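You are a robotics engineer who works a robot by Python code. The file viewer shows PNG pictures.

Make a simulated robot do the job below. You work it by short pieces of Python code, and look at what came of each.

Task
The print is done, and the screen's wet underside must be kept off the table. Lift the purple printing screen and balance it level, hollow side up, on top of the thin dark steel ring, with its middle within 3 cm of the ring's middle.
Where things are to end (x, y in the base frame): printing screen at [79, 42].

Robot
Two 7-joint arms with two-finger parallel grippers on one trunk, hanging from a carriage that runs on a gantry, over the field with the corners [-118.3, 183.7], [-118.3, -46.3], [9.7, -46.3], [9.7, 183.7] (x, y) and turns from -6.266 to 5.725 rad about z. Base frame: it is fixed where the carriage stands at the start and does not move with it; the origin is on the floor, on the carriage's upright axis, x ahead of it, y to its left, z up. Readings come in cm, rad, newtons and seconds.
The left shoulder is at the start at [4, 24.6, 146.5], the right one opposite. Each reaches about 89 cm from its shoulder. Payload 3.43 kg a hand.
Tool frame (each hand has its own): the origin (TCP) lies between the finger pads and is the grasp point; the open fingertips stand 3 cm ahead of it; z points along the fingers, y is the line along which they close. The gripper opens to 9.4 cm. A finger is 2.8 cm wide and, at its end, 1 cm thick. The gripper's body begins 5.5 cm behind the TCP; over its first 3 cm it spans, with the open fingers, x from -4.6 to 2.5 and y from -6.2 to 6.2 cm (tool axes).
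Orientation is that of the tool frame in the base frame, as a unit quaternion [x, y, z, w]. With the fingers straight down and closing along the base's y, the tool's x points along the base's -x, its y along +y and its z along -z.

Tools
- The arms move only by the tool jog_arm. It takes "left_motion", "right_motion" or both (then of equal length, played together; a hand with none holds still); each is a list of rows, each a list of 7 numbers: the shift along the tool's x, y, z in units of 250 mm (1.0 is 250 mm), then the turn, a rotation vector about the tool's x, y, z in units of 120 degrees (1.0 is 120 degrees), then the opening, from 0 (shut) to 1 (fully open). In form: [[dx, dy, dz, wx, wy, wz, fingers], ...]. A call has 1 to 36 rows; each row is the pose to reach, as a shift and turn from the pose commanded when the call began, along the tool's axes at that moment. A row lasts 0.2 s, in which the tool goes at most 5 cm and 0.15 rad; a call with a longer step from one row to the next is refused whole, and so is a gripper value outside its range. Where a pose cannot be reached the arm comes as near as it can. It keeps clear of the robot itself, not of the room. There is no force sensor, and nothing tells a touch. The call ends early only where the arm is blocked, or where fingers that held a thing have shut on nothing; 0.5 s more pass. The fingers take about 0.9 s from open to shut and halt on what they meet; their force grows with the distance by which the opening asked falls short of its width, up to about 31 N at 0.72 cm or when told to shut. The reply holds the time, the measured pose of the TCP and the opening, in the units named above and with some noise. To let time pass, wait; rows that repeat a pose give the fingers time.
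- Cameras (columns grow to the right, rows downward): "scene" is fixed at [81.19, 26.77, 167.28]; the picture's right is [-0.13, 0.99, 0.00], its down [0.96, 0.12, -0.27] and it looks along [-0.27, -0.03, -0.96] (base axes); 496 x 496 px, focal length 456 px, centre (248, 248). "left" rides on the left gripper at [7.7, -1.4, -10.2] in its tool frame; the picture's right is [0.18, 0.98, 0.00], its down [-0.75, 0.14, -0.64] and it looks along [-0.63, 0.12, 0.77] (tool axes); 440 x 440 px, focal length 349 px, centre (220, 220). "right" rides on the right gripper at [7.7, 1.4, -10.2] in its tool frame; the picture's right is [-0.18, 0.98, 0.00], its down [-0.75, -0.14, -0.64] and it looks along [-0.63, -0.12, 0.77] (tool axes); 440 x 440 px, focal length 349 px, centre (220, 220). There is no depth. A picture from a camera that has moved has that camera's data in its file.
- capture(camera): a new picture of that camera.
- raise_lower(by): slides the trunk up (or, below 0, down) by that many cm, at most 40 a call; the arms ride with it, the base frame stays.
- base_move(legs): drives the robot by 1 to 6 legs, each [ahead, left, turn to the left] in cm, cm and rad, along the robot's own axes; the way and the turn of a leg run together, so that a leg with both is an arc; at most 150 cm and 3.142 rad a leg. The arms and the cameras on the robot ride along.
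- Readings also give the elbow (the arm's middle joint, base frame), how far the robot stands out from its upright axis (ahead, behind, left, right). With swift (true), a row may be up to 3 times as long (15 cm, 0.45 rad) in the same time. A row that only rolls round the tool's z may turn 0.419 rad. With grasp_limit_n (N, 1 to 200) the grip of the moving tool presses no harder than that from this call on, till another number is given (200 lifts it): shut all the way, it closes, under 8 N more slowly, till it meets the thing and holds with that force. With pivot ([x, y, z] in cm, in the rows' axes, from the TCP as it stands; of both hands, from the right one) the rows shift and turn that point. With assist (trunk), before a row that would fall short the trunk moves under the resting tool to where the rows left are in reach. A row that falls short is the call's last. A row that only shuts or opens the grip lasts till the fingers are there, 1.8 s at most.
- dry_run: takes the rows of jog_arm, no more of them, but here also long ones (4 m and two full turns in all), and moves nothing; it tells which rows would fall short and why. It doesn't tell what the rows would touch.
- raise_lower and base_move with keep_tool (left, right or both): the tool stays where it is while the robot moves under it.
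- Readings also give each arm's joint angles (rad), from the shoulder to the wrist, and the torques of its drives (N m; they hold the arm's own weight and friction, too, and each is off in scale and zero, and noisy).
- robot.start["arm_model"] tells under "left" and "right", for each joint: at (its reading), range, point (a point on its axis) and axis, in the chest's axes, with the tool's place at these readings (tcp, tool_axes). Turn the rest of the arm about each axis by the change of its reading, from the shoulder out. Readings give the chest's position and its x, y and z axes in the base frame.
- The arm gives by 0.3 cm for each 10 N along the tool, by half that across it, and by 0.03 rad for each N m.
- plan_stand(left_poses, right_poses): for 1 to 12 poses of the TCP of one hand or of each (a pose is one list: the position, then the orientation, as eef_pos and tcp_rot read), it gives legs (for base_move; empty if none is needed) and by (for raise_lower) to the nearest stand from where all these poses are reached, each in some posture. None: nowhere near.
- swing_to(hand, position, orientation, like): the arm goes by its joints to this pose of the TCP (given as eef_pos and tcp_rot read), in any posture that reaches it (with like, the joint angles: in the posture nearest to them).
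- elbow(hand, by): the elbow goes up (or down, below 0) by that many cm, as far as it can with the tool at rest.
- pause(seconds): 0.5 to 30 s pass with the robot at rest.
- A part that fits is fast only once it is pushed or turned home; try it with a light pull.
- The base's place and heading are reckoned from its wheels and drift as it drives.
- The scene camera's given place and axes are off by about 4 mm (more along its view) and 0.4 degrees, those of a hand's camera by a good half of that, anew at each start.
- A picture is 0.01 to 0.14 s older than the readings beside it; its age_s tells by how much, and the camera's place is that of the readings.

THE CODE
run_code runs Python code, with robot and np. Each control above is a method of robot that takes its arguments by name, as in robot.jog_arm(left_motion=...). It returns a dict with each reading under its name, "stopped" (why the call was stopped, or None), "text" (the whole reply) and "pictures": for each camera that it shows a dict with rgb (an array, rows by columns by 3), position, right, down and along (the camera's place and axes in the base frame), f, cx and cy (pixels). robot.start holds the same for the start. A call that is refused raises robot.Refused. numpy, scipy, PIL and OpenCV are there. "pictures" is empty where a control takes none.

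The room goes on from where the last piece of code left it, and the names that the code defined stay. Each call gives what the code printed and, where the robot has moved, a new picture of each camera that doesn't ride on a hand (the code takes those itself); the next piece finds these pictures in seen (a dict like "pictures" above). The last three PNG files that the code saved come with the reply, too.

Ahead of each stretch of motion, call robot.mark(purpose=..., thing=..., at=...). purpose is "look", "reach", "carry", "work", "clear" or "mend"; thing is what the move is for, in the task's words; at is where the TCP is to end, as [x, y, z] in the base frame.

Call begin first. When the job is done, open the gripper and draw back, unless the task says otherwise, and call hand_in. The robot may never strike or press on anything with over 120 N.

Request:
begin()

```text
The code runs in /workdir/runs/start0.
time_s: 0.0
left_eef_pos: [26.03, 29.33, 99.81]
left_tcp_rot: [0.0, 1.0, 0.0, 0.0]
left_opening: 9.4
left_joint angles: [-0.499, -0.059, 0.143, 2.253, 0.098, -1.752, -0.251]
left_joint torques: [0.56, 0.0, -0.09, 9.02, -0.05, -0.03, -0.05]
left_elbow: [-9.44, 23.06, 115.46]
right_eef_pos: [60.64, -7.98, 100.11]
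right_tcp_rot: [0.0, 1.0, 0.0, 0.001]
right_opening: 9.38
right_joint angles: [0.627, -0.169, -0.23, 0.944, -0.003, -1.592, 0.288]
right_joint torques: [20.63, -4.15, -0.93, 8.69, 0.05, -0.17, 0.01]
right_elbow: [25.97, -18.03, 121.44]
trunk travel left (down, up): [-69.8, 8.3]
robot x, y, heading: [0.02, 0.1, 0.001]
stands out: [65.5, 16.2, 35.5, 31.2]
chest position: [-0.01, -0.02, 146.52]
chest axes: [[1.0, 0.0, 0.0], [0.0, 1.0, 0.0], [0.0, 0.0, 1.0]]
at 0 s; pictures: scene
```

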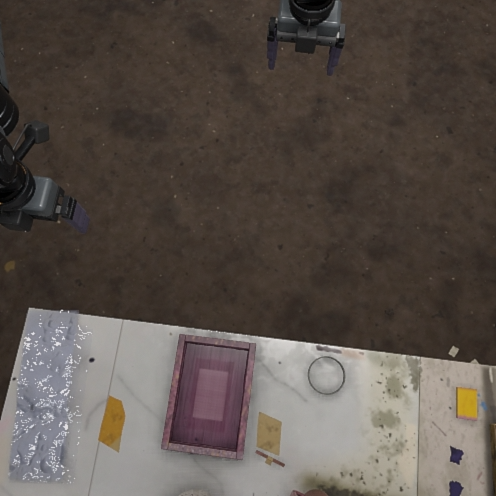

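```python
from PIL import Image
import json
print(robot.start.keys())
print(robot.start['arm_model'])
print(robot.start['text'])
pics={}
for c in ['scene','left','right']:
    r=robot.capture(camera=c)
    p=r['pictures'][c]; pics[c]=p
    print(c,{k:v for k,v in p.items() if k!='rgb'})
im=Image.fromarray(pics['scene']['rgb'])
im.crop((140,310,380,496)).resize((1200,930),Image.BICUBIC).save('a.png')
Image.fromarray(pics['left']['rgb']).resize((880,880),Image.BICUBIC).save('b.png')
Image.fromarray(pics['right']['rgb']).resize((880,880),Image.BICUBIC).save('c.png')
```

```text
dict_keys(['stopped', 'text', 'time_s', 'left_eef_pos', 'left_tcp_rot', 'left_opening', 'left_joint angles', 'left_joint torques', 'left_elbow', 'right_eef_pos', 'right_tcp_rot', 'right_opening', 'right_joint angles', 'right_joint torques', 'right_elbow', 'trunk travel left (down, up)', 'robot x, y, heading', 'stands out', 'chest position', 'chest axes', 'pictures', 'arm_model'])
{'left': {'at': [-0.49916, -0.05864, 0.14382, 2.25357, 0.09791, -1.75231, -0.25063], 'range': [[-1.15192, 2.96706], [-0.40143, 2.56563], [-2.56563, 2.56563], [0.03491, 2.51327], [-1.46608, 1.46608], [-2.00713, 2.00713], [-3.00197, 3.00197]], 'point': [[4.0, 17.32, 0.0], [4.0, 24.62, 0.0], [-0.86, 24.02, -8.91], [-9.49, 23.08, -31.2], [18.59, 27.41, -29.19], [26.03, 29.31, -27.78], [26.03, 29.31, -33.28]], 'axis': [[0.0, -1.0, 0.0], [0.8779, 0.0, -0.4788], [0.4779, 0.0586, 0.8764], [0.1536, -0.988, -0.0176], [-0.1749, -0.0447, 0.9836], [0.2479, -0.9688, 0.0], [-0.0001, 0.0, 1.0]], 'slides': [False, False, False, False, False, False, False], 'tcp': [26.03, 29.31, -46.78], 'tool_axes': [[-1.0, 0.0001, -0.0001], [0.0001, 1.0, 0.0], [0.0001, 0.0, -1.0]]}, 'right': {'at': [0.62675, -0.17, -0.23021, 0.94475, -0.00279, -1.59104, 0.28815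], 'range': [[-1.15192, 2.96706], [-0.40143, 2.56563], [-2.56563, 2.56563], [0.03491, 2.51327], [-1.46608, 1.46608], [-2.00713, 2.00713], [-3.00197, 3.00197]], 'point': [[4.0, -17.32, 0.0], [4.0, -24.62, 0.0], [9.88, -22.9, -8.11], [25.98, -18.18, -25.16], [53.2, -10.2, -27.71], [60.69, -7.98, -27.55], [60.69, -7.99, -33.05]], 'axis': [[0.0, -1.0, 0.0], [-0.8099, 0.0, -0.5866], [0.5781, 0.1691, -0.7982], [0.2814, -0.9596, 0.0005], [0.0197, 0.0053, -0.9998], [0.2841, -0.9588, 0.0006], [0.0003, -0.0005, -1.0]], 'slides': [False, False, False, False, False, False, False], 'tcp': [60.69, -7.99, -46.55], 'tool_axes': [[-1.0, 0.0001, -0.0003], [0.0001, 1.0, -0.0005], [0.0003, -0.0005, -1.0]]}}
time_s: 0.0
left_eef_pos: [26.03, 29.33, 99.81]
left_tcp_rot: [0.0, 1.0, 0.0, 0.0]
left_opening: 9.4
left_joint angles: [-0.499, -0.059, 0.143, 2.253, 0.098, -1.752, -0.251]
left_joint torques: [0.56, 0.0, -0.09, 9.02, -0.05, -0.03, -0.05]
left_elbow: [-9.44, 23.06, 115.46]
right_eef_pos: [60.64, -7.98, 100.11]
right_tcp_rot: [0.0, 1.0, 0.0, 0.001]
right_opening: 9.38
right_joint angles: [0.627, -0.169, -0.23, 0.944, -0.003, -1.592, 0.288]
right_joint torques: [20.63, -4.15, -0.93, 8.69, 0.05, -0.17, 0.01]
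right_elbow: [25.97, -18.03, 121.44]
trunk travel left (down, up): [-69.8, 8.3]
robot x, y, heading: [0.02, 0.1, 0.001]
stands out: [65.5, 16.2, 35.5, 31.2]
chest position: [-0.01, -0.02, 146.52]
chest axes: [[1.0, 0.0, 0.0], [0.0, 1.0, 0.0], [0.0, 0.0, 1.0]]
scene {'position': array([ 81.19,  26.77, 167.28]), 'right': array([-0.1252,  0.9921,  0.    ]), 'down': array([ 0.9552,  0.1206, -0.2702]), 'along': array([-0.2681, -0.0338, -0.9628]), 'f': 455.6, 'cx': 248.0, 'cy': 248.0, 'age_s': 0.081}
left {'position': array([ 18.44,  27.98, 110.07]), 'right': array([-1.837e-01,  9.830e-01, -5.000e-04]), 'down': array([0.7538, 0.1412, 0.6419]), 'along': array([ 0.631 ,  0.1175, -0.7668]), 'f': 348.7, 'cx': 220.0, 'cy': 220.0, 'age_s': 0.103}
right {'position': array([ 52.94,  -6.55, 110.21]), 'right': array([ 1.834e-01,  9.831e-01, -7.000e-04]), 'down': array([ 0.7532, -0.14  ,  0.6428]), 'along': array([ 0.6317, -0.1184, -0.7661]), 'f': 348.7, 'cx': 220.0, 'cy': 220.0, 'age_s': 0.07}
at 0 s; pictures: a.png, b.png, c.png
```

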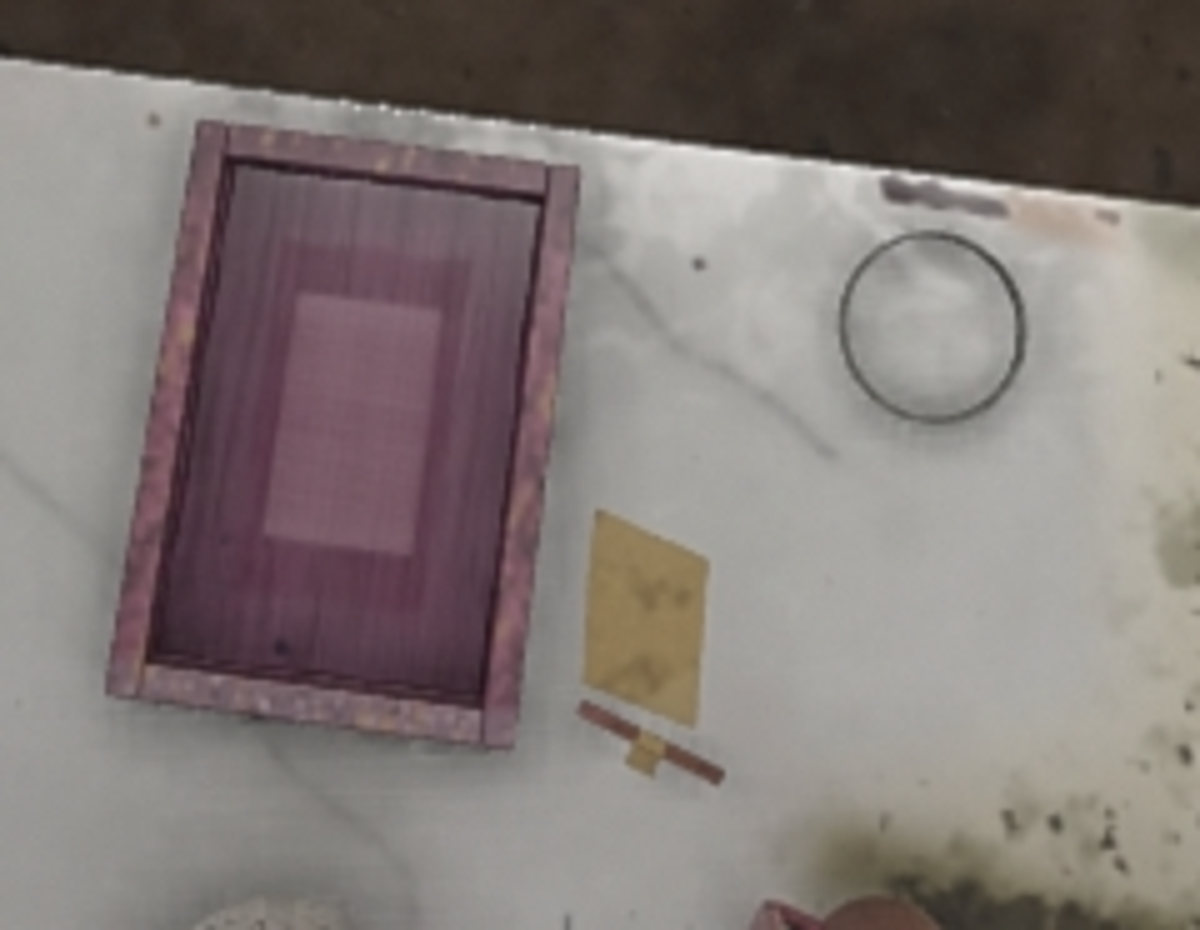

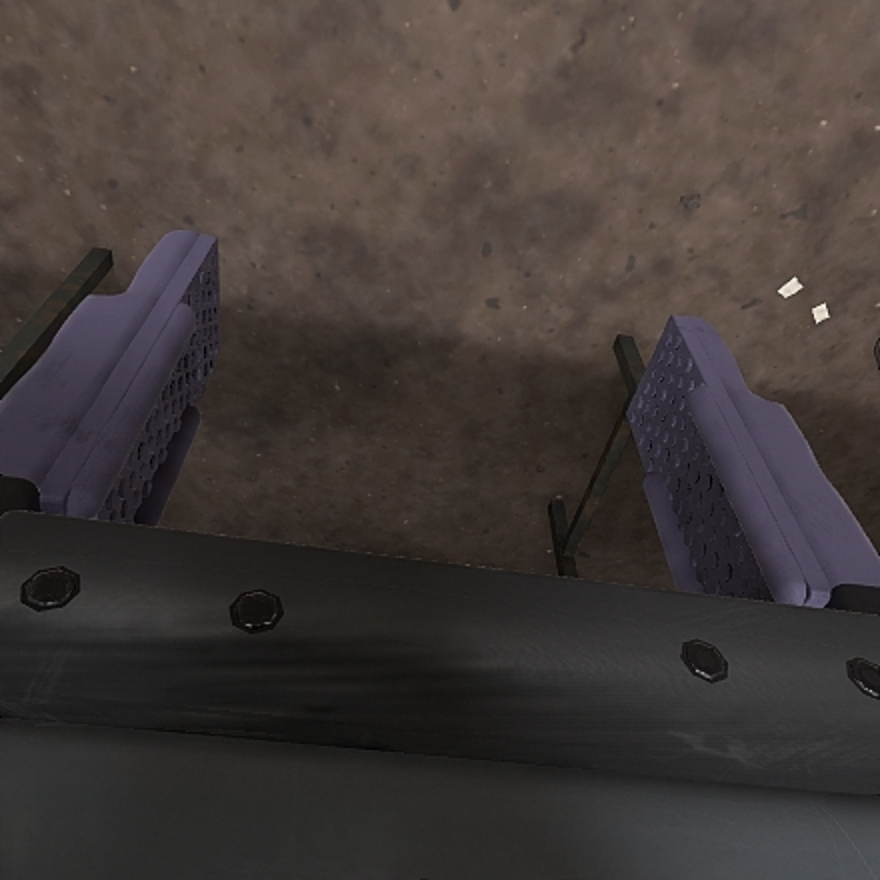

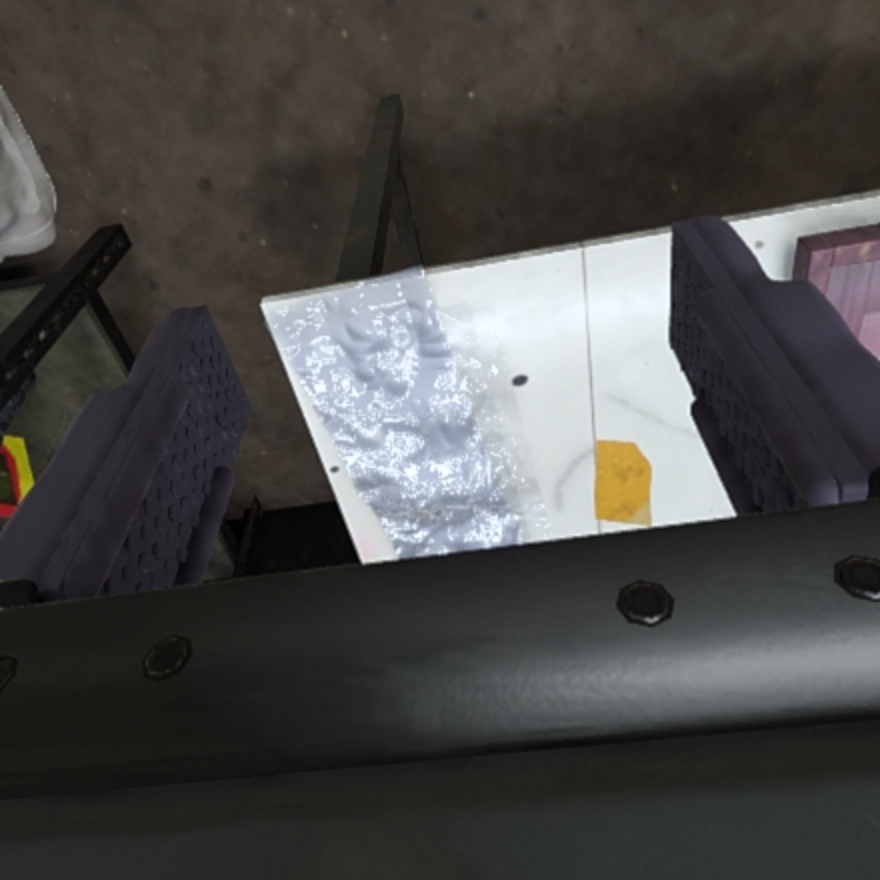

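```python
def ray(p,u,v):
    d=p['along']+p['right']*(u-p['cx'])/p['f']+p['down']*(v-p['cy'])/p['f']
    return np.array(p['position']),d/np.linalg.norm(d)
def tri(obs):
    A=np.zeros((3,3));b=np.zeros(3)
    rs=[ray(*o) for o in obs]
    for o,d in rs:
        M=np.eye(3)-np.outer(d,d);A+=M;b+=M@o
    x=np.linalg.solve(A,b)
    return x.round(2),[round(float(np.linalg.norm(np.cross(x-o,d))),2) for o,d in rs]
def onz(p,u,v,z):
    o,d=ray(p,u,v);return o+d*(z-o[2])/d[2]
def proj(p,X):
    d=np.array(X)-p['position'];z=d@p['along']
    return np.array([p['cx']+p['f']*(d@p['right'])/z,p['cy']+p['f']*(d@p['down'])/z])
def crop(p,box,s,name):
    im=Image.fromarray(p['rgb']).crop(box);im.resize((im.width*s,im.height*s),Image.BICUBIC).save(name)
S=pics['scene'];Rr=pics['right']
print('corner',tri([(S,29,308.5),(Rr,131,150)]))
print('spot',tri([(S,92,360),(Rr,259.7,190.2)]))
print('spot2',tri([(S,140+154/5,310+120/5),(Rr,379.7,122.3)]))
print('screen corner',tri([(S,140+197/5,310+120/5),(Rr,399,119)]))
crop(S,(0,290,200,496),5,'a.png')
crop(Rr,(340,80,440,200),9,'b.png')
crop(S,(290,330,496,496),5,'c.png')
```

```text
corner (array([ 73.18, -22.38,  68.35]), [0.13, 0.13])
spot (array([82.17, -6.13, 69.26]), [0.16, 0.16])
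spot2 (array([74.75,  9.47, 69.32]), [0.01, 0.01])
screen corner (array([74.5 , 11.44, 69.91]), [0.1, 0.1])
at 0 s; pictures: a.png, b.png, c.png
```

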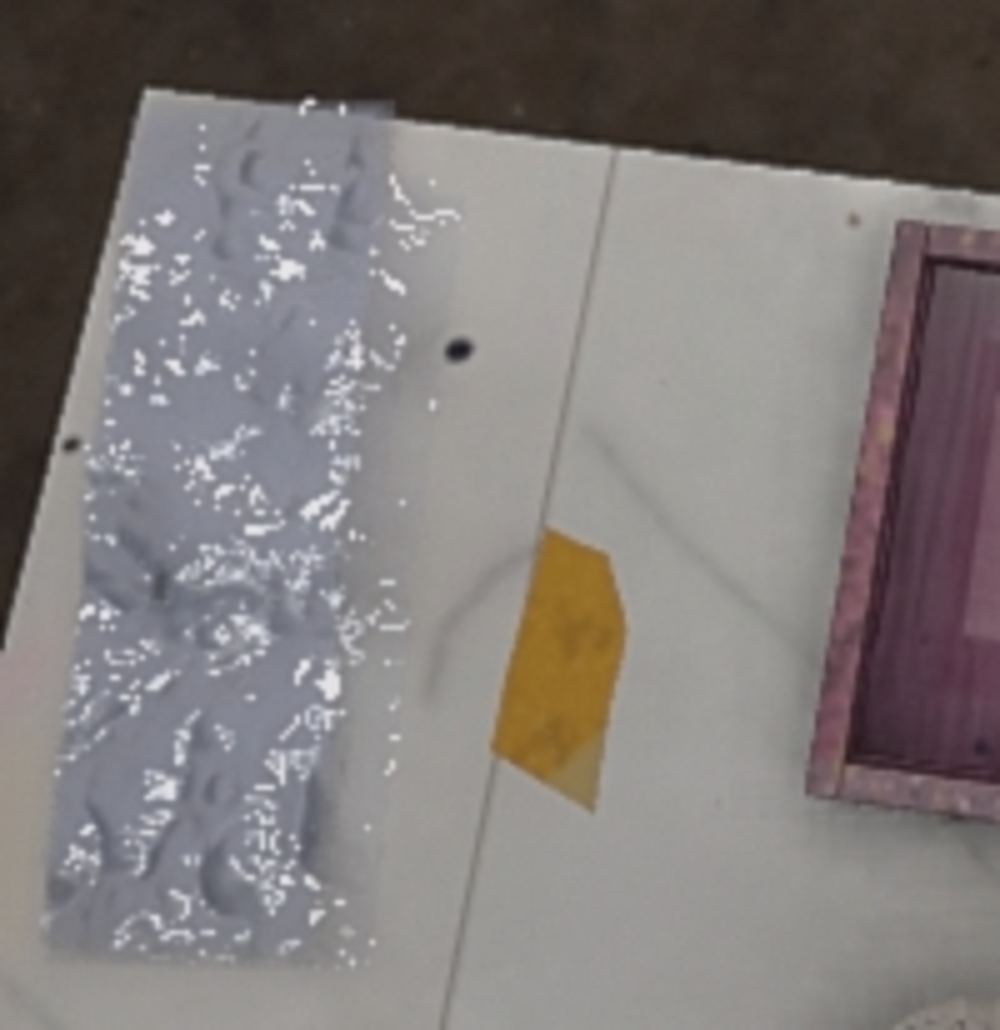

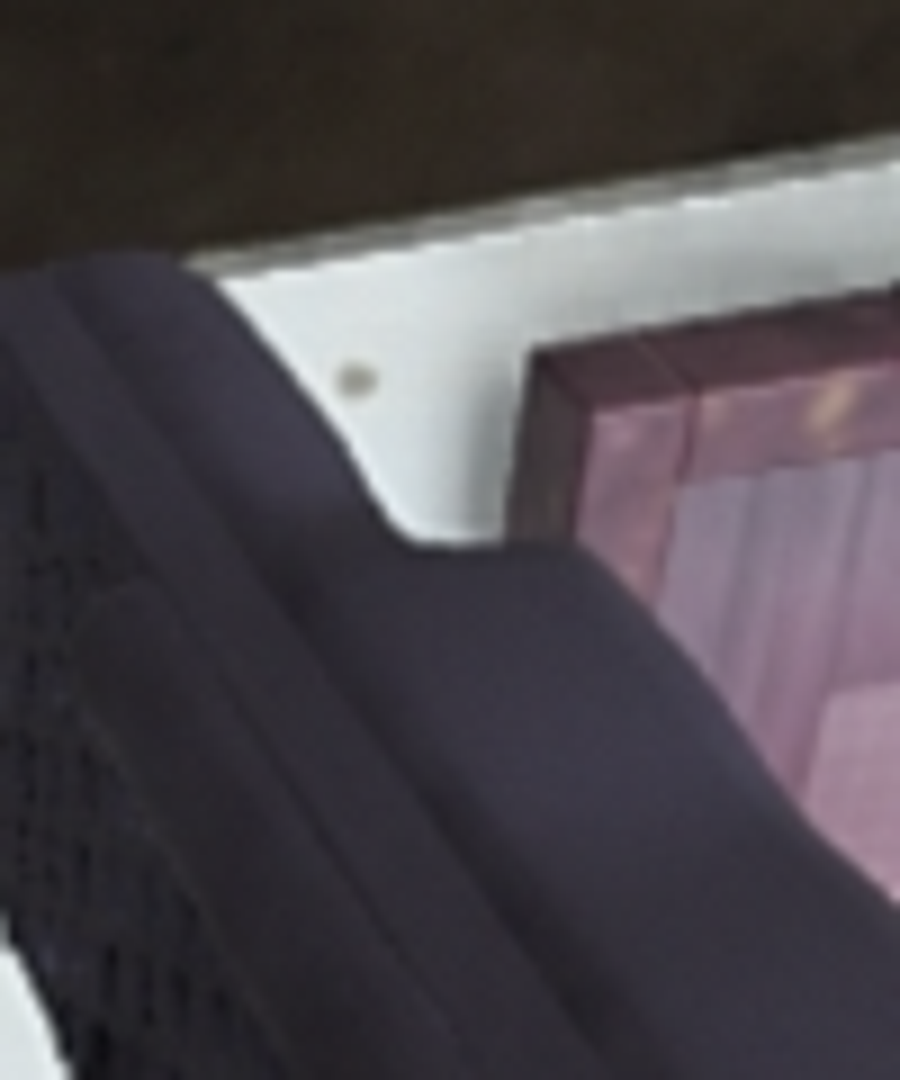

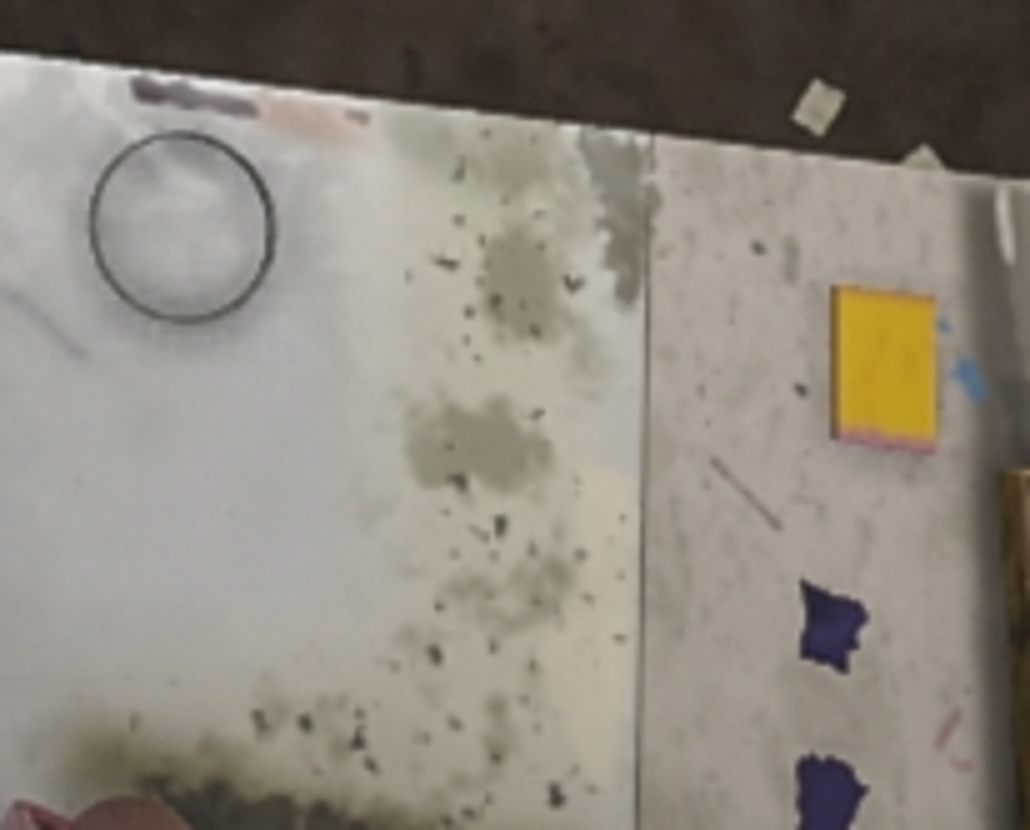

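```python
top=tri([(S,140+197/5,310+120/5),(Rr,405.6,125.3)]);print(top)
print('bottom',onz(Rr,399.1,119.1,69.3))
zt=top[0][2]
for n,(u,v) in dict(a=(197,120),b=(580,167),c=(514,750),d=(106,694),ai=(224,155),bi=(546,195),ci=(483,709),di=(143,664)).items():
    print(n,onz(S,140+u/5,310+v/5,zt).round(2))
for z in [69.3,71,73]:
    print(z,[onz(S,140+u/5,310+v/5,z).round(2) for u,v in [(932,327),(840,327),(1025,327),(932,231),(932,423)]])
print([onz(S,140+u/5,310+v/5,69.3).round(2) for u,v in [(580,707),(723,778),(648,750),(600,510),(708,560),(695,727),(770,905),(880,900),(280,900)]])
print([onz(S,140+u/5,310+v/5,69.3).round(2) for u,v in [(298,293),(442,310),(412,556),(264,536),(285,240),(470,262),(420,622)]])
# averaged frames
acc=np.mean([robot.capture(camera='scene')['pictures']['scene']['rgb'].astype(float) for i in range(8)],0)
S8=dict(S,rgb=np.clip(acc*1.3,0,255).astype(np.uint8))
crop(S8,(150,320,300,480),7,'a.png')
crop(S8,(296,345,356,405),15,'b.png')
```

```text
(array([74.62, 11.65, 71.43]), [0.07, 0.07])
bottom [74.75750938 11.79271304 69.3       ]
a [74.67 11.6  71.43]
b [74.58 27.6  71.43]
c [96.85 27.74 71.43]
d [96.85 11.74 71.43]
ai [75.94 12.95 71.43]
bi [75.88 26.35 71.43]
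ci [95.55 26.36 71.43]
di [95.6  12.98 71.43]
69.3 [array([79.06, 42.87, 69.3 ]), array([79.54, 39.09, 69.3 ]), array([78.58, 46.69, 69.3 ]), array([75.2 , 42.57, 69.3 ]), array([82.84, 43.17, 69.3 ])]
71 [array([79.1 , 42.59, 71.  ]), array([79.57, 38.88, 71.  ]), array([78.63, 46.35, 71.  ]), array([75.3 , 42.29, 71.  ]), array([82.81, 42.89, 71.  ])]
73 [array([79.14, 42.26, 73.  ]), array([79.6 , 38.63, 73.  ]), array([78.68, 45.94, 73.  ]), array([75.43, 41.97, 73.  ]), array([82.78, 42.55, 73.  ])]
[array([95.31, 30.16, 69.3 ]), array([97.17, 36.06, 69.3 ]), array([96.53, 33.01, 69.3 ]), array([87.89, 30.07, 69.3 ]), array([89.23, 34.62, 69.3 ]), array([95.47, 34.77, 69.3 ]), array([101.44,  38.34,  69.3 ]), array([100.73,  42.56,  69.3 ]), array([103.65,  19.42,  69.3 ])]
[array([81.01, 16.61, 69.3 ]), array([80.93, 22.64, 69.3 ]), array([90.58, 22.75, 69.3 ]), array([90.57, 16.7 , 69.3 ]), array([78.95, 15.74, 69.3 ]), array([78.87, 23.54, 69.3 ]), array([92.99, 23.42, 69.3 ])]
at 0 s; pictures: a.png, b.png
```

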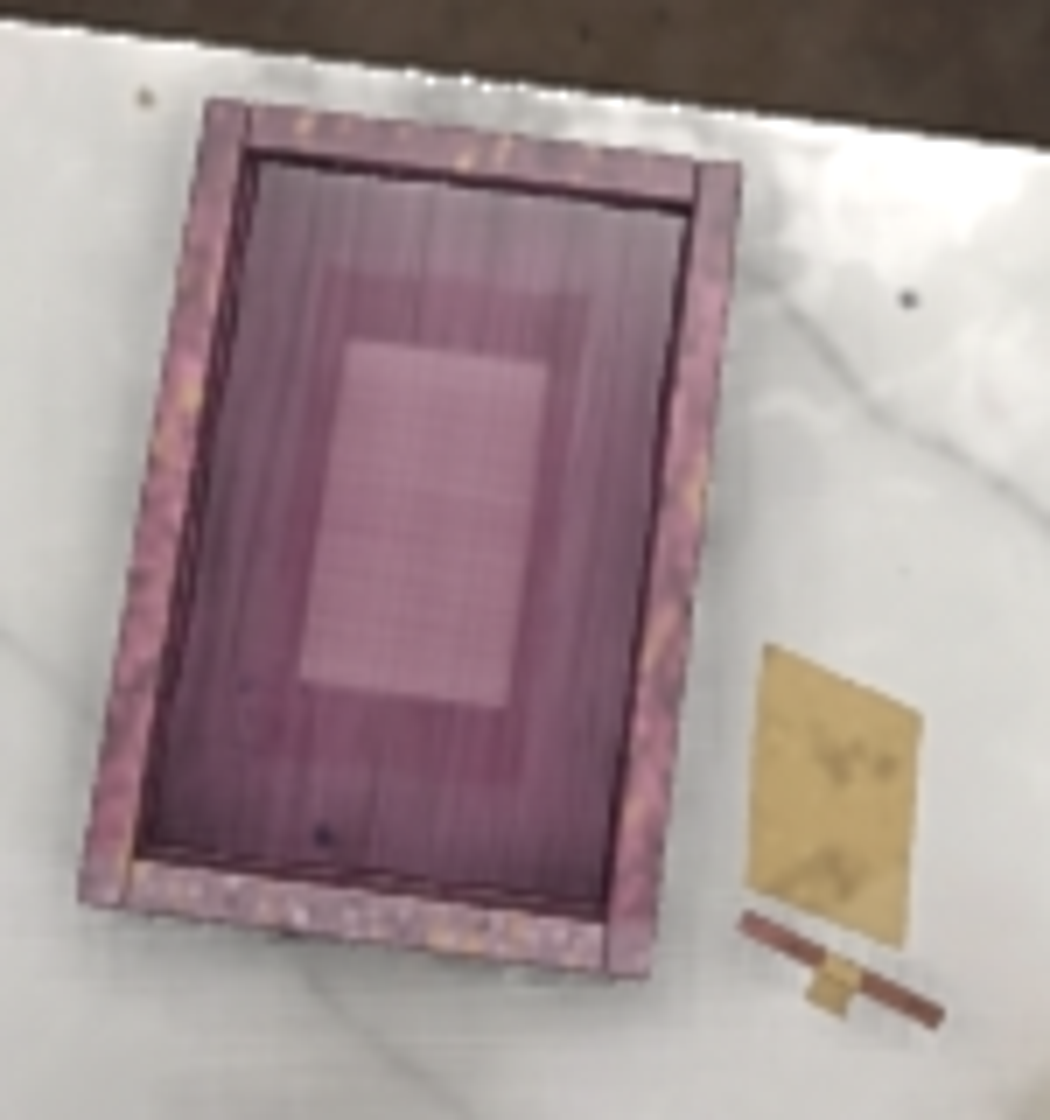

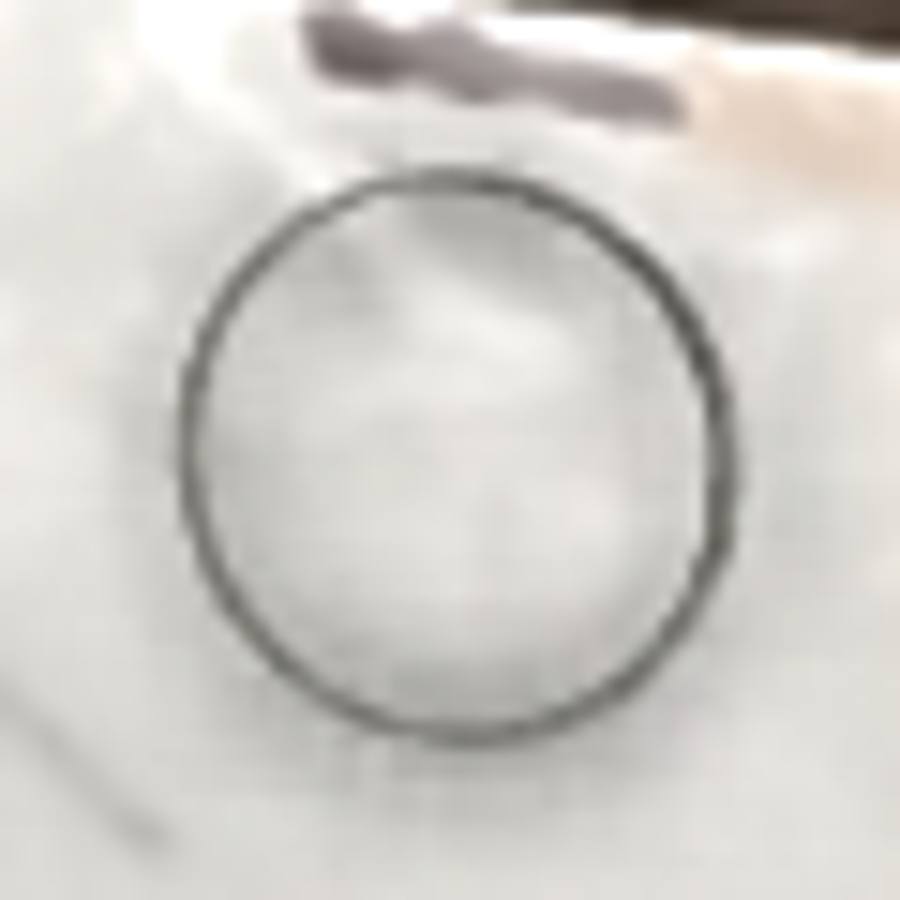

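```python
from scipy.spatial.transform import Rotation as Ro
qd=[0,1,0,0]
for kw in [dict(left_poses=[[85.7,27,72.6]+qd,[85.7,27,80]+qd,[79.1,50,80]+qd,[79.1,50,73.5]+qd]),
           dict(right_poses=[[85.7,12.3,72.6]+qd,[85.7,12.3,80]+qd,[79.1,35.2,80]+qd,[79.1,35.2,73.5]+qd])]:
    try: print(robot.plan_stand(**kw)['text'])
    except Exception as e: print(e)
print('rack foot',onz(Rr,58,117,0),'white',onz(Rr,25,110,0),onz(Rr,25,110,40))
print('table leg',onz(Rr,195,49,0))
Image.fromarray(S8['rgb']).resize((992,992),Image.BICUBIC).save('a.png')
```

```text
legs: [[9.4, 15.0, 0.0], [0.0, 0.0, -1.047]]
by: -40.0
legs: [[9.4, 15.0, 0.0], [0.0, 0.0, 1.047]]
by: -40.0
rack foot [ 9.03068257e+01 -6.81079246e+01  1.42108547e-14] white [ 86.11579087 -77.55949734   0.        ] [ 74.07485416 -51.78706386  40.        ]
table leg [ 78.33866522 -18.80438473   0.        ]
at 0 s; pictures: scene, a.png
```

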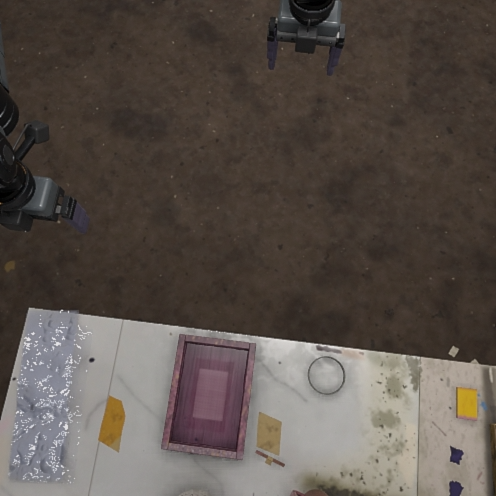

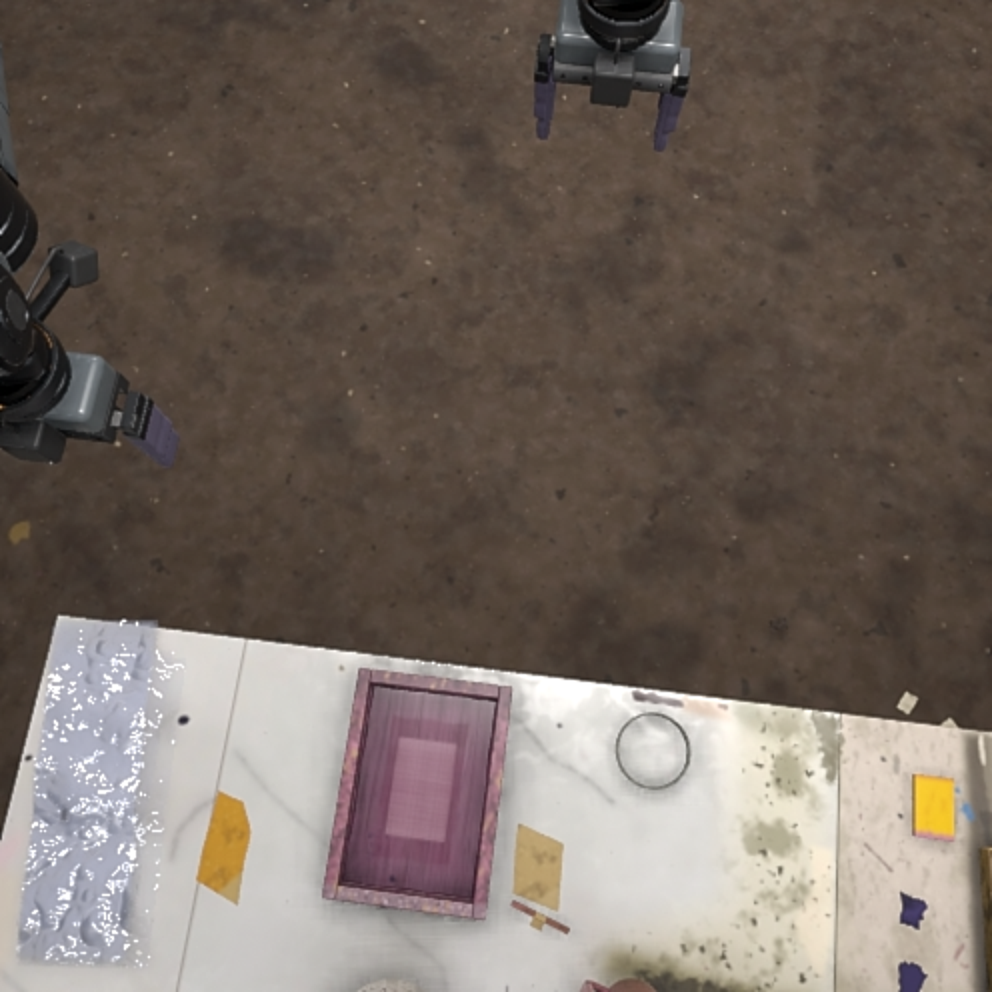

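```python
from scipy.optimize import least_squares
M=robot.start['arm_model']['left']
def fk(q):
    R=np.eye(3);t=np.zeros(3)
    for i in range(7):
        a=np.array(M['axis'][i]);p=np.array(M['point'][i])
        Ri=Ro.from_rotvec(a/np.linalg.norm(a)*(q[i]-M['at'][i])).as_matrix()
        t=t+R@(p-Ri@p);R=R@Ri
    return R@np.array(M['tcp'])+t,R@np.array(M['tool_axes']).T
lo,hi=np.array(M['range']).T
Rd=Ro.from_quat(qd).as_matrix()
def ik(P,Rw,stand,q0):
    x,y,h,dz=stand;Rb=Ro.from_euler('z',h).as_matrix()
    p=Rb.T@(np.array(P)-[x,y,146.52+dz]);Rt=Rb.T@Rw
    def f(q):
        a,b=fk(q);return np.r_[a-p,30*Ro.from_matrix(b.T@Rt).as_rotvec(),0.05*(q-q0)]
    s=least_squares(f,q0,bounds=(lo,hi));return s.x,np.linalg.norm(s.fun[:6])
for stand in [(9.2,24,-0.85,-20),(9.2,24,-0.95,-20)]:
    q=np.array(M['at']);print(stand)
    Rb=Ro.from_euler('z',stand[2]).as_matrix()
    for hnd in ['left','right']:
        X=Rb@robot.start[hnd+'_eef_pos']+[stand[0],stand[1],stand[3]];print(hnd,X.round(1),proj(S,X).round())
    for P in [(60,27,80),(72,27,80),(85.7,27,78),(85.7,27,72.6),(85.7,27,79),(79,50,79),(79,50,73.5),(70,50,88)]:
        q,e=ik(P,Rd,stand,q);print(P,q.round(2),round(e,3))
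```

```text
(9.2, 24, -0.85, -20)
left [48.4 23.8 79.8] [254. 209.]
right [ 43.2 -26.8  80.1] [ 18. 157.]
(60, 27, 80) [-0.24  0.01  0.36  2.04  0.37 -1.84  0.15] 0.0
(72, 27, 80) [ 0.07  0.13  0.49  1.69  0.32 -1.82  0.04] 0.0
(85.7, 27, 78) [ 0.45  0.32  0.56  1.05  0.21 -1.6   0.  ] 0.0
(85.7, 27, 72.6) [ 0.49  0.32  0.59  0.85  0.18 -1.43  0.01] 0.0
(85.7, 27, 79) [ 0.45  0.32  0.56  1.08  0.2  -1.63  0.01] 0.0
(79, 50, 79) [ 0.15  0.3   1.06  1.39  0.08 -1.72 -0.32] 0.0
(79, 50, 73.5) [ 0.16  0.3   1.07  1.23  0.08 -1.57 -0.32] 0.0
(70, 50, 88) [ 0.05  0.12  1.16  1.89  0.   -2.01 -0.31] 0.814
(9.2, 24, -0.95, -20)
left [48.2 19.9 79.8] [235. 205.]
right [ 38.  -30.   80.1] [ 10. 133.]
(60, 27, 80) [-0.29 -0.04  0.48  2.09  0.4  -1.83  0.09] 0.0
(72, 27, 80) [ 0.01  0.12  0.62  1.74  0.36 -1.83 -0.02] 0.0
(85.7, 27, 78) [ 0.36  0.34  0.69  1.14  0.26 -1.63 -0.06] 0.0
(85.7, 27, 72.6) [ 0.39  0.34  0.72  0.95  0.23 -1.46 -0.06] 0.0
(85.7, 27, 79) [ 0.36  0.34  0.69  1.17  0.25 -1.66 -0.05] 0.0
(79, 50, 79) [ 0.09  0.31  1.21  1.41  0.12 -1.73 -0.4 ] 0.0
(79, 50, 73.5) [ 0.11  0.3   1.22  1.26  0.12 -1.58 -0.4 ] 0.0
(70, 50, 88) [ 0.03  0.12  1.32  1.91  0.   -2.01 -0.37] 0.876
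at 0 s; pictures: none, as the robot has not moved
```

```python
w=-0.85
V=np.array([[np.sin(w)/w,-(1-np.cos(w))/w],[(1-np.cos(w))/w,np.sin(w)/w]])
al=np.linalg.solve(V,[9.1,24.0]);print(al)
robot.mark(purpose="reach",thing="purple printing screen",at=[85.7,27.0,72.7])
r=robot.base_move(legs=[[float(al[0]),float(al[1]),w]])
print(r['text'])
```

```text
[-1.65460899 26.40479496]
time_s: 2.8
left_eef_pos: [48.57, 23.4, 99.82]
left_tcp_rot: [0.419, 0.908, 0.0, 0.0]
left_opening: 9.4
left_joint angles: [-0.499, -0.059, 0.143, 2.253, 0.098, -1.752, -0.251]
left_joint torques: [0.27, 0.15, -0.22, 8.99, 0.02, -0.03, -0.05]
left_elbow: [20.67, 46.65, 115.23]
right_eef_pos: [42.72, -27.09, 99.89]
right_tcp_rot: [0.419, 0.908, 0.0, 0.0]
right_opening: 9.38
right_joint angles: [0.627, -0.169, -0.23, 0.944, -0.003, -1.592, 0.288]
right_joint torques: [21.74, -3.66, -0.47, 7.93, -0.04, -0.12, -0.1]
right_elbow: [12.39, -7.31, 121.39]
trunk travel left (down, up): [-69.8, 8.3]
robot x, y, heading: [9.22, 24.36, -0.864]
stands out: [65.5, 16.2, 35.5, 31.2]
chest position: [9.39, 24.23, 146.56]
chest axes: [[0.6502, -0.7598, 0.0001], [0.7598, 0.6502, 0.0001], [-0.0001, 0.0, 1.0]]
at 3 s; pictures: scene
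```

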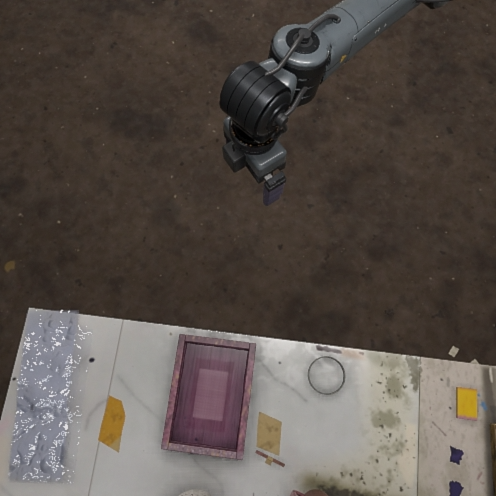

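```python
def cap(c,n=4):
    rs=[robot.capture(camera=c) for i in range(n)]
    ps=[x['pictures'][c] for x in rs]
    p=dict(ps[-1]);p['rgb']=np.mean([x['rgb'].astype(float) for x in ps],0).round().astype(np.uint8)
    for k in ['position','right','down','along']: p[k]=np.mean([x[k] for x in ps],0)
    return p
L1=cap('left');R1=cap('right')
crop(L1,(0,0,440,440),2,'a.png');crop(R1,(0,0,440,440),2,'b.png')
```

```text
at 3 s; pictures: a.png, b.png
```

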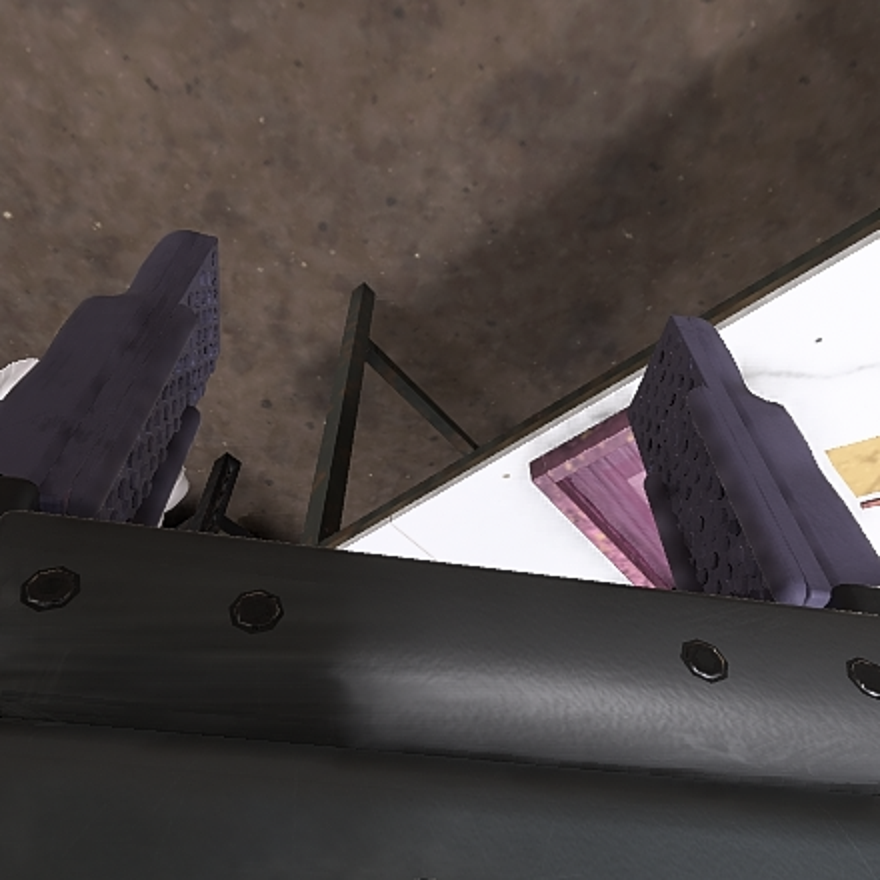

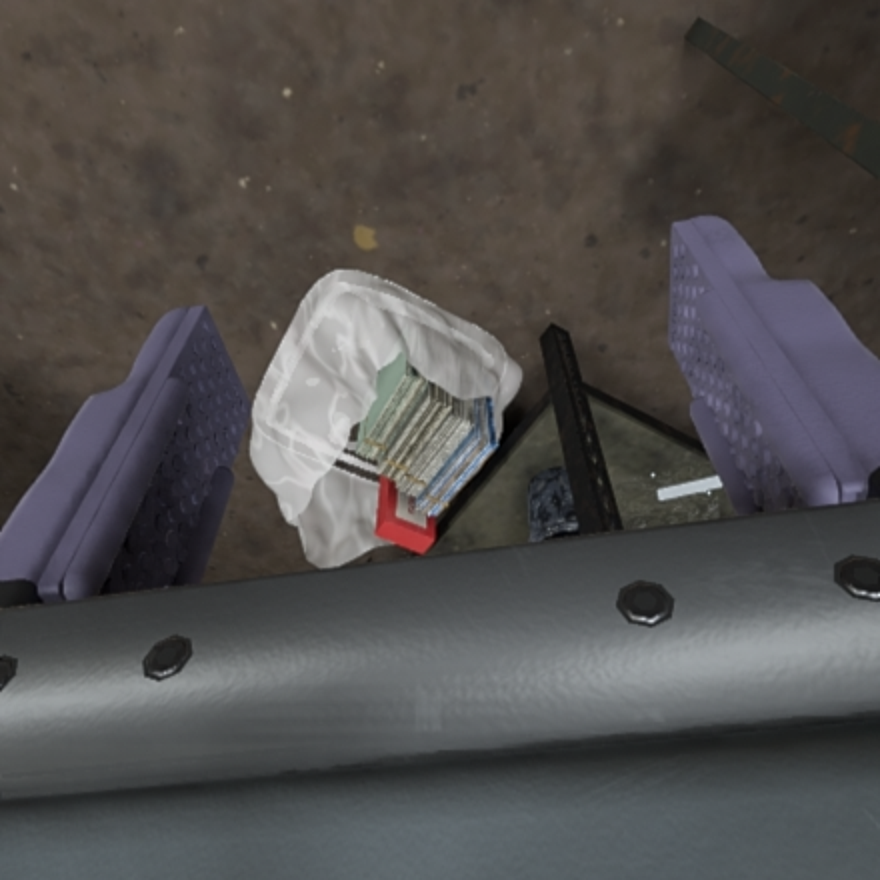

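```python
print('spot2',tri([(S,140+154/5,310+120/5),(Rr,379.7,122.3),(L1,253.3,238)]), 'spot3',tri([(S,140+699/5,310+264/5),(L1,409.5,170)]))
r=robot.raise_lower(by=-20)
print(r['stopped'],r['left_eef_pos'],r['right_eef_pos'])
def pose(n=6):
    rs=[robot.capture(camera='left') for i in range(n)]
    return np.mean([x['left_eef_pos'] for x in rs],0),Ro.from_quat([x['left_tcp_rot'] for x in rs]).mean()
def rows_from(P0,R0,Ps,Rs,gs):
    return [list(map(float,np.r_[R0.inv().apply(np.array(P)-P0)/25,(R0.inv()*R).as_rotvec()/np.radians(120),g])) for P,R,g in zip(Ps,Rs,gs)]
def line(P0,R0,P1,R1,g0,g1,n,ease=0.5):
    t=np.arange(1,n+1)/n;s=(1-ease)*t+ease*(3*t**2-2*t**3)
    rv=(R0.inv()*R1).as_rotvec()
    return rows_from(P0,R0,[P0+(np.array(P1)-P0)*k for k in s],[R0*Ro.from_rotvec(rv*k) for k in s],[g0+(g1-g0)*k for k in s])
RD=Ro.from_quat(qd)
P0,R0=pose();print(P0,R0.as_quat())
rows=line(P0,R0,[73,27,79.8],RD,1,0.5,8)
d=robot.dry_run(left_motion=rows);print(d['text'])
```

```text
spot2 (array([74.66,  9.3 , 69.9 ]), [0.29, 0.2, 0.29]) spot3 (array([77.79, 32.76, 69.98]), [0.23, 0.23])
None [48.54, 23.43, 79.96] [42.75, -27.13, 80.11]
Traceback (most recent call last):
  File "code8", line 15, in <module>
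    P0,R0=pose();print(P0,R0.as_quat())
          ~~~~^^
  File "code8", line 7, in pose
    return np.mean([x['left_eef_pos'] for x in rs],0),Ro.from_quat([x['left_tcp_rot'] for x in rs]).mean()
                    ~^^^^^^^^^^^^^^^^
KeyError: 'left_eef_pos'
at 6 s; pictures: scene
```

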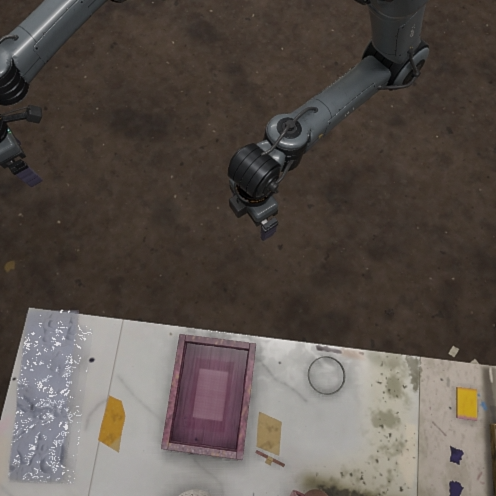

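```python
def pose(r): return np.array(r['left_eef_pos']),Ro.from_quat(r['left_tcp_rot'])
P0,R0=pose(r)
rows=line(P0,R0,[73,27,79.9],RD,1,0.5,8)
d=robot.dry_run(left_motion=rows);print(d['text'],d.keys())
```

```text
left hand would fall short: row 1, 2, 3, 4, 5, 6, 7, 8 (row 1: the arm would meet the robot's body; short by 1.7 cm and 0.052 rad; another posture of the arm reaches the last pose; with assist the robot looks for a place from which the rows are in reach) dict_keys(['stopped', 'text', 'left hand would fall short', 'pictures'])
at 6 s; pictures: scene
```

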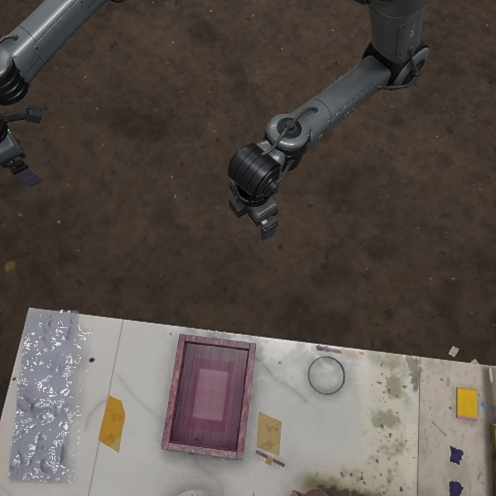

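```python
def bez(P0,R0,ctrl,R1,g0,g1,n,ease=0.5):
    t=np.arange(1,n+1)/n;s=(1-ease)*t+ease*(3*t**2-2*t**3)
    C=np.array([P0]+list(ctrl),float)
    def B(k):
        c=C.copy()
        while len(c)>1:c=c[:-1]*(1-k)+c[1:]*k
        return c[0]
    ks=np.linspace(0,1,200);pts=np.array([B(k) for k in ks]);L=np.r_[0,np.cumsum(np.linalg.norm(np.diff(pts,axis=0),axis=1))]
    Ps=[B(np.interp(k*L[-1],L,ks)) for k in s]
    rv=(R0.inv()*R1).as_rotvec()
    return rows_from(P0,R0,Ps,[R0*Ro.from_rotvec(rv*k) for k in s],[g0+(g1-g0)*k for k in s]),np.array(Ps)
for c in [(58,23,79.9),(58,20,79.9),(56,17,79.9),(55,15,79.9)]:
    rows,Ps=bez(P0,R0,[c,(73,27,79.9)],RD,1,0.5,9)
    print(c,robot.dry_run(left_motion=rows)['text'])
```

```text
(58, 23, 79.9) left hand would fall short: row 1, 2, 3, 4, 5, 6, 7, 8, 9 (row 1: the arm would meet the robot's body; short by 1.5 cm and 0.052 rad; another posture of the arm reaches the last pose; with assist the robot looks for a place from which the rows are in reach)
(58, 20, 79.9) left hand would fall short: row 1, 2, 3, 4, 5, 6, 7, 8, 9 (row 1: the arm would meet the robot's body; short by 1.5 cm and 0.052 rad; another posture of the arm reaches the last pose; with assist the robot looks for a place from which the rows are in reach)
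(56, 17, 79.9) left hand would fall short: row 1, 2, 3, 4, 5, 6, 7, 8, 9 (row 1: the arm would meet the robot's body; short by 1.5 cm and 0.052 rad; another posture of the arm reaches the last pose; with assist the robot looks for a place from which the rows are in reach)
(55, 15, 79.9) left hand would fall short: row 1, 2, 3, 4, 5, 6, 7, 8, 9 (row 1: the arm would meet the robot's body; short by 1.6 cm and 0.052 rad; another posture of the arm reaches the last pose; with assist the robot looks for a place from which the rows are in reach)
at 6 s; pictures: scene
```

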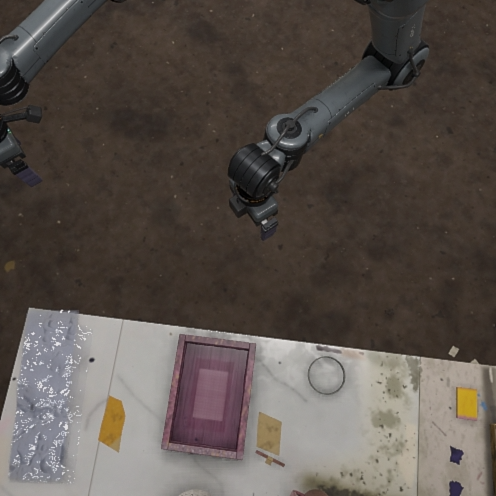

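```python
print(r['text'])
for i in range(6):
    for sg in [1,-1]:
        row=[0.]*6+[1.];row[i]=sg*0.06
        print(i,sg,robot.dry_run(left_motion=[row])['text'][:150])
print(robot.dry_run(left_motion=[[0]*6+[1]])['text'])
```

```text
time_s: 5.7
left_eef_pos: [48.54, 23.43, 79.96]
left_tcp_rot: [0.419, 0.908, 0.0, 0.0]
left_opening: 9.4
left_joint angles: [-0.499, -0.058, 0.143, 2.255, 0.099, -1.754, -0.251]
left_joint torques: [0.77, 0.12, -0.21, 8.47, 0.03, 0.04, -0.1]
left_elbow: [20.6, 46.3, 95.02]
right_eef_pos: [42.75, -27.13, 80.11]
right_tcp_rot: [0.419, 0.908, 0.0, 0.0]
right_opening: 9.38
right_joint angles: [0.627, -0.169, -0.23, 0.946, -0.002, -1.593, 0.288]
right_joint torques: [21.84, -3.8, -0.42, 8.59, 0.06, -0.02, -0.06]
right_elbow: [12.67, -7.35, 101.49]
trunk travel left (down, up): [-49.8, 28.3]
robot x, y, heading: [9.24, 24.39, -0.866]
stands out: [65.5, 16.2, 35.5, 31.2]
chest position: [9.33, 24.19, 126.55]
chest axes: [[0.6499, -0.76, 0.0001], [0.76, 0.6499, 0.0], [-0.0001, 0.0001, 1.0]]
0 1 every row is in reach
0 -1 left hand would fall short: row 1 (row 1: the arm would meet the robot's body; short by 1.2 cm and 0.0 rad; another posture of the arm reaches the las
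1 1 left hand would fall short: row 1 (row 1: the arm would meet the robot's body; short by 0.8 cm and 0.0 rad; another posture of the arm reaches the las
1 -1 every row is in reach
2 1 every row is in reach
2 -1 left hand would fall short: row 1 (row 1: the arm would meet the robot's body; short by 1.4 cm and 0.0 rad; another posture of the arm reaches the las
3 1 left hand would fall short: row 1 (row 1: the arm would meet the robot's body; short by 0.0 cm and 0.122 rad; another posture of the arm reaches the l
3 -1 every row is in reach
4 1 left hand would fall short: row 1 (row 1: the arm would meet the robot's body; short by 0.0 cm and 0.122 rad; another posture of the arm reaches the l
4 -1 every row is in reach
5 1 every row is in reach
5 -1 every row is in reach
every row is in reach
at 6 s; pictures: scene
```

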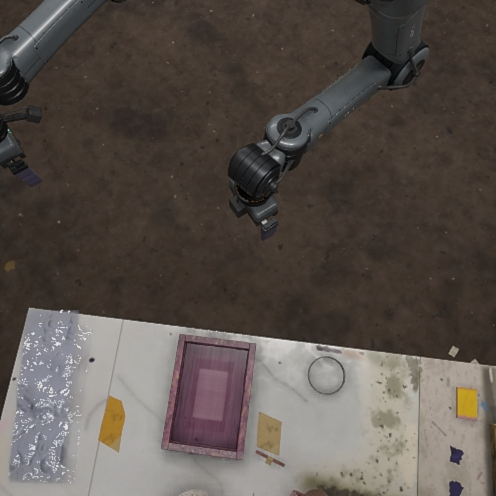

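```python
def tilt(a): return Ro.from_euler('y',-a)*RD
def fakecam(P,R):
    return dict(position=np.array(P)+R.apply([7.7,-1.4,-10.2]),right=R.apply([.1837,.983,0]),down=R.apply([-.7538,.1412,-.6419]),along=R.apply([-.631,.1175,.7668]),f=348.7,cx=220,cy=220)
for P1,a in [((73,27,79.5),0.15),((75,27,79.5),0.15),((72,27,79.5),0.25)]:
    print(tilt(a).apply([0,0,1]))
    rows=line(P0,R0,P1,tilt(a),1,0.5,8)
    print(P1,a,robot.dry_run(left_motion=rows)['text'])
    c=fakecam(P1,tilt(a));print([proj(c,X).round() for X in [(79,42.6,70.5),(79,38.9,70.5),(79,46.3,70.5),(82.8,42.6,70.5),(74.6,27.6,71.5),(74.6,11.6,71.5)]])
    more=rows_from(P0,R0,[(85.7,27,77),(85.7,27,72.8),(85.7,27,78),(79,50,78),(79,50,73.7),(79,50,79)],[RD]*6,[.5]*6)
    print(robot.dry_run(left_motion=rows+more)['text'])
```

```text
[ 0.14943813  0.         -0.98877108]
(73, 27, 79.5) 0.15 every row is in reach
[array([421., 204.]), array([373., 196.]), array([467., 211.]), array([392., 236.]), array([229., 123.]), array([-83.,  68.])]
every row is in reach
[ 0.14943813  0.         -0.98877108]
(75, 27, 79.5) 0.15 every row is in reach
[array([439., 183.]), array([388., 175.]), array([488., 192.]), array([407., 220.]), array([236.,  90.]), array([-103.,   25.])]
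every row is in reach
[ 0.24740396  0.         -0.96891242]
(72, 27, 79.5) 0.25 every row is in reach
[array([417., 198.]), array([370., 190.]), array([463., 205.]), array([388., 227.]), array([228., 124.]), array([-79.,  69.])]
every row is in reach
at 6 s; pictures: scene
```

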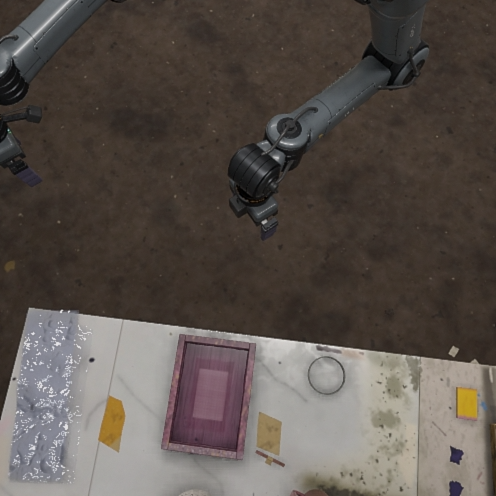

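```python
R1_=Ro.from_euler('z',0.06)*tilt(0.22)
rows=line(P0,R0,(72,27.8,80),R1_,1,0.45,9)
d=robot.dry_run(left_motion=rows);print(d['text'])
if 'every row' in d['text']:
    r=robot.jog_arm(left_motion=rows);print(r['text'])
    L2=cap('left');crop(L2,(0,0,440,440),2,'a.png');crop(L2,(300,140,440,270),8,'b.png')
```

```text
every row is in reach
time_s: 8.0
left_eef_pos: [72.11, 27.87, 79.74]
left_tcp_rot: [-0.032, 0.993, 0.003, 0.11]
left_opening: 4.2
left_joint angles: [-0.065, 0.101, 0.45, 1.817, 0.387, -1.611, 0.106]
left_joint torques: [7.83, 6.7, 0.68, 9.3, 0.11, 0.26, -0.02]
left_elbow: [34.74, 39.69, 92.84]
right_eef_pos: [42.75, -27.15, 80.08]
right_tcp_rot: [0.419, 0.908, 0.0, 0.0]
right_opening: 9.38
right_joint angles: [0.627, -0.169, -0.23, 0.946, -0.002, -1.592, 0.288]
right_joint torques: [21.96, -4.46, 0.11, 8.28, -0.01, -0.1, -0.07]
right_elbow: [12.33, -7.18, 101.37]
left joints allow a turn about the tool's z of: [4.363, -3.665]
trunk travel left (down, up): [-49.8, 28.3]
robot x, y, heading: [9.24, 24.39, -0.866]
stands out: [65.5, 9.4, 53.9, 31.2]
chest position: [9.32, 24.18, 126.55]
chest axes: [[0.6499, -0.76, 0.0002], [0.76, 0.6499, -0.0001], [-0.0001, 0.0002, 1.0]]
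at 8 s; pictures: scene, a.png, b.png
```

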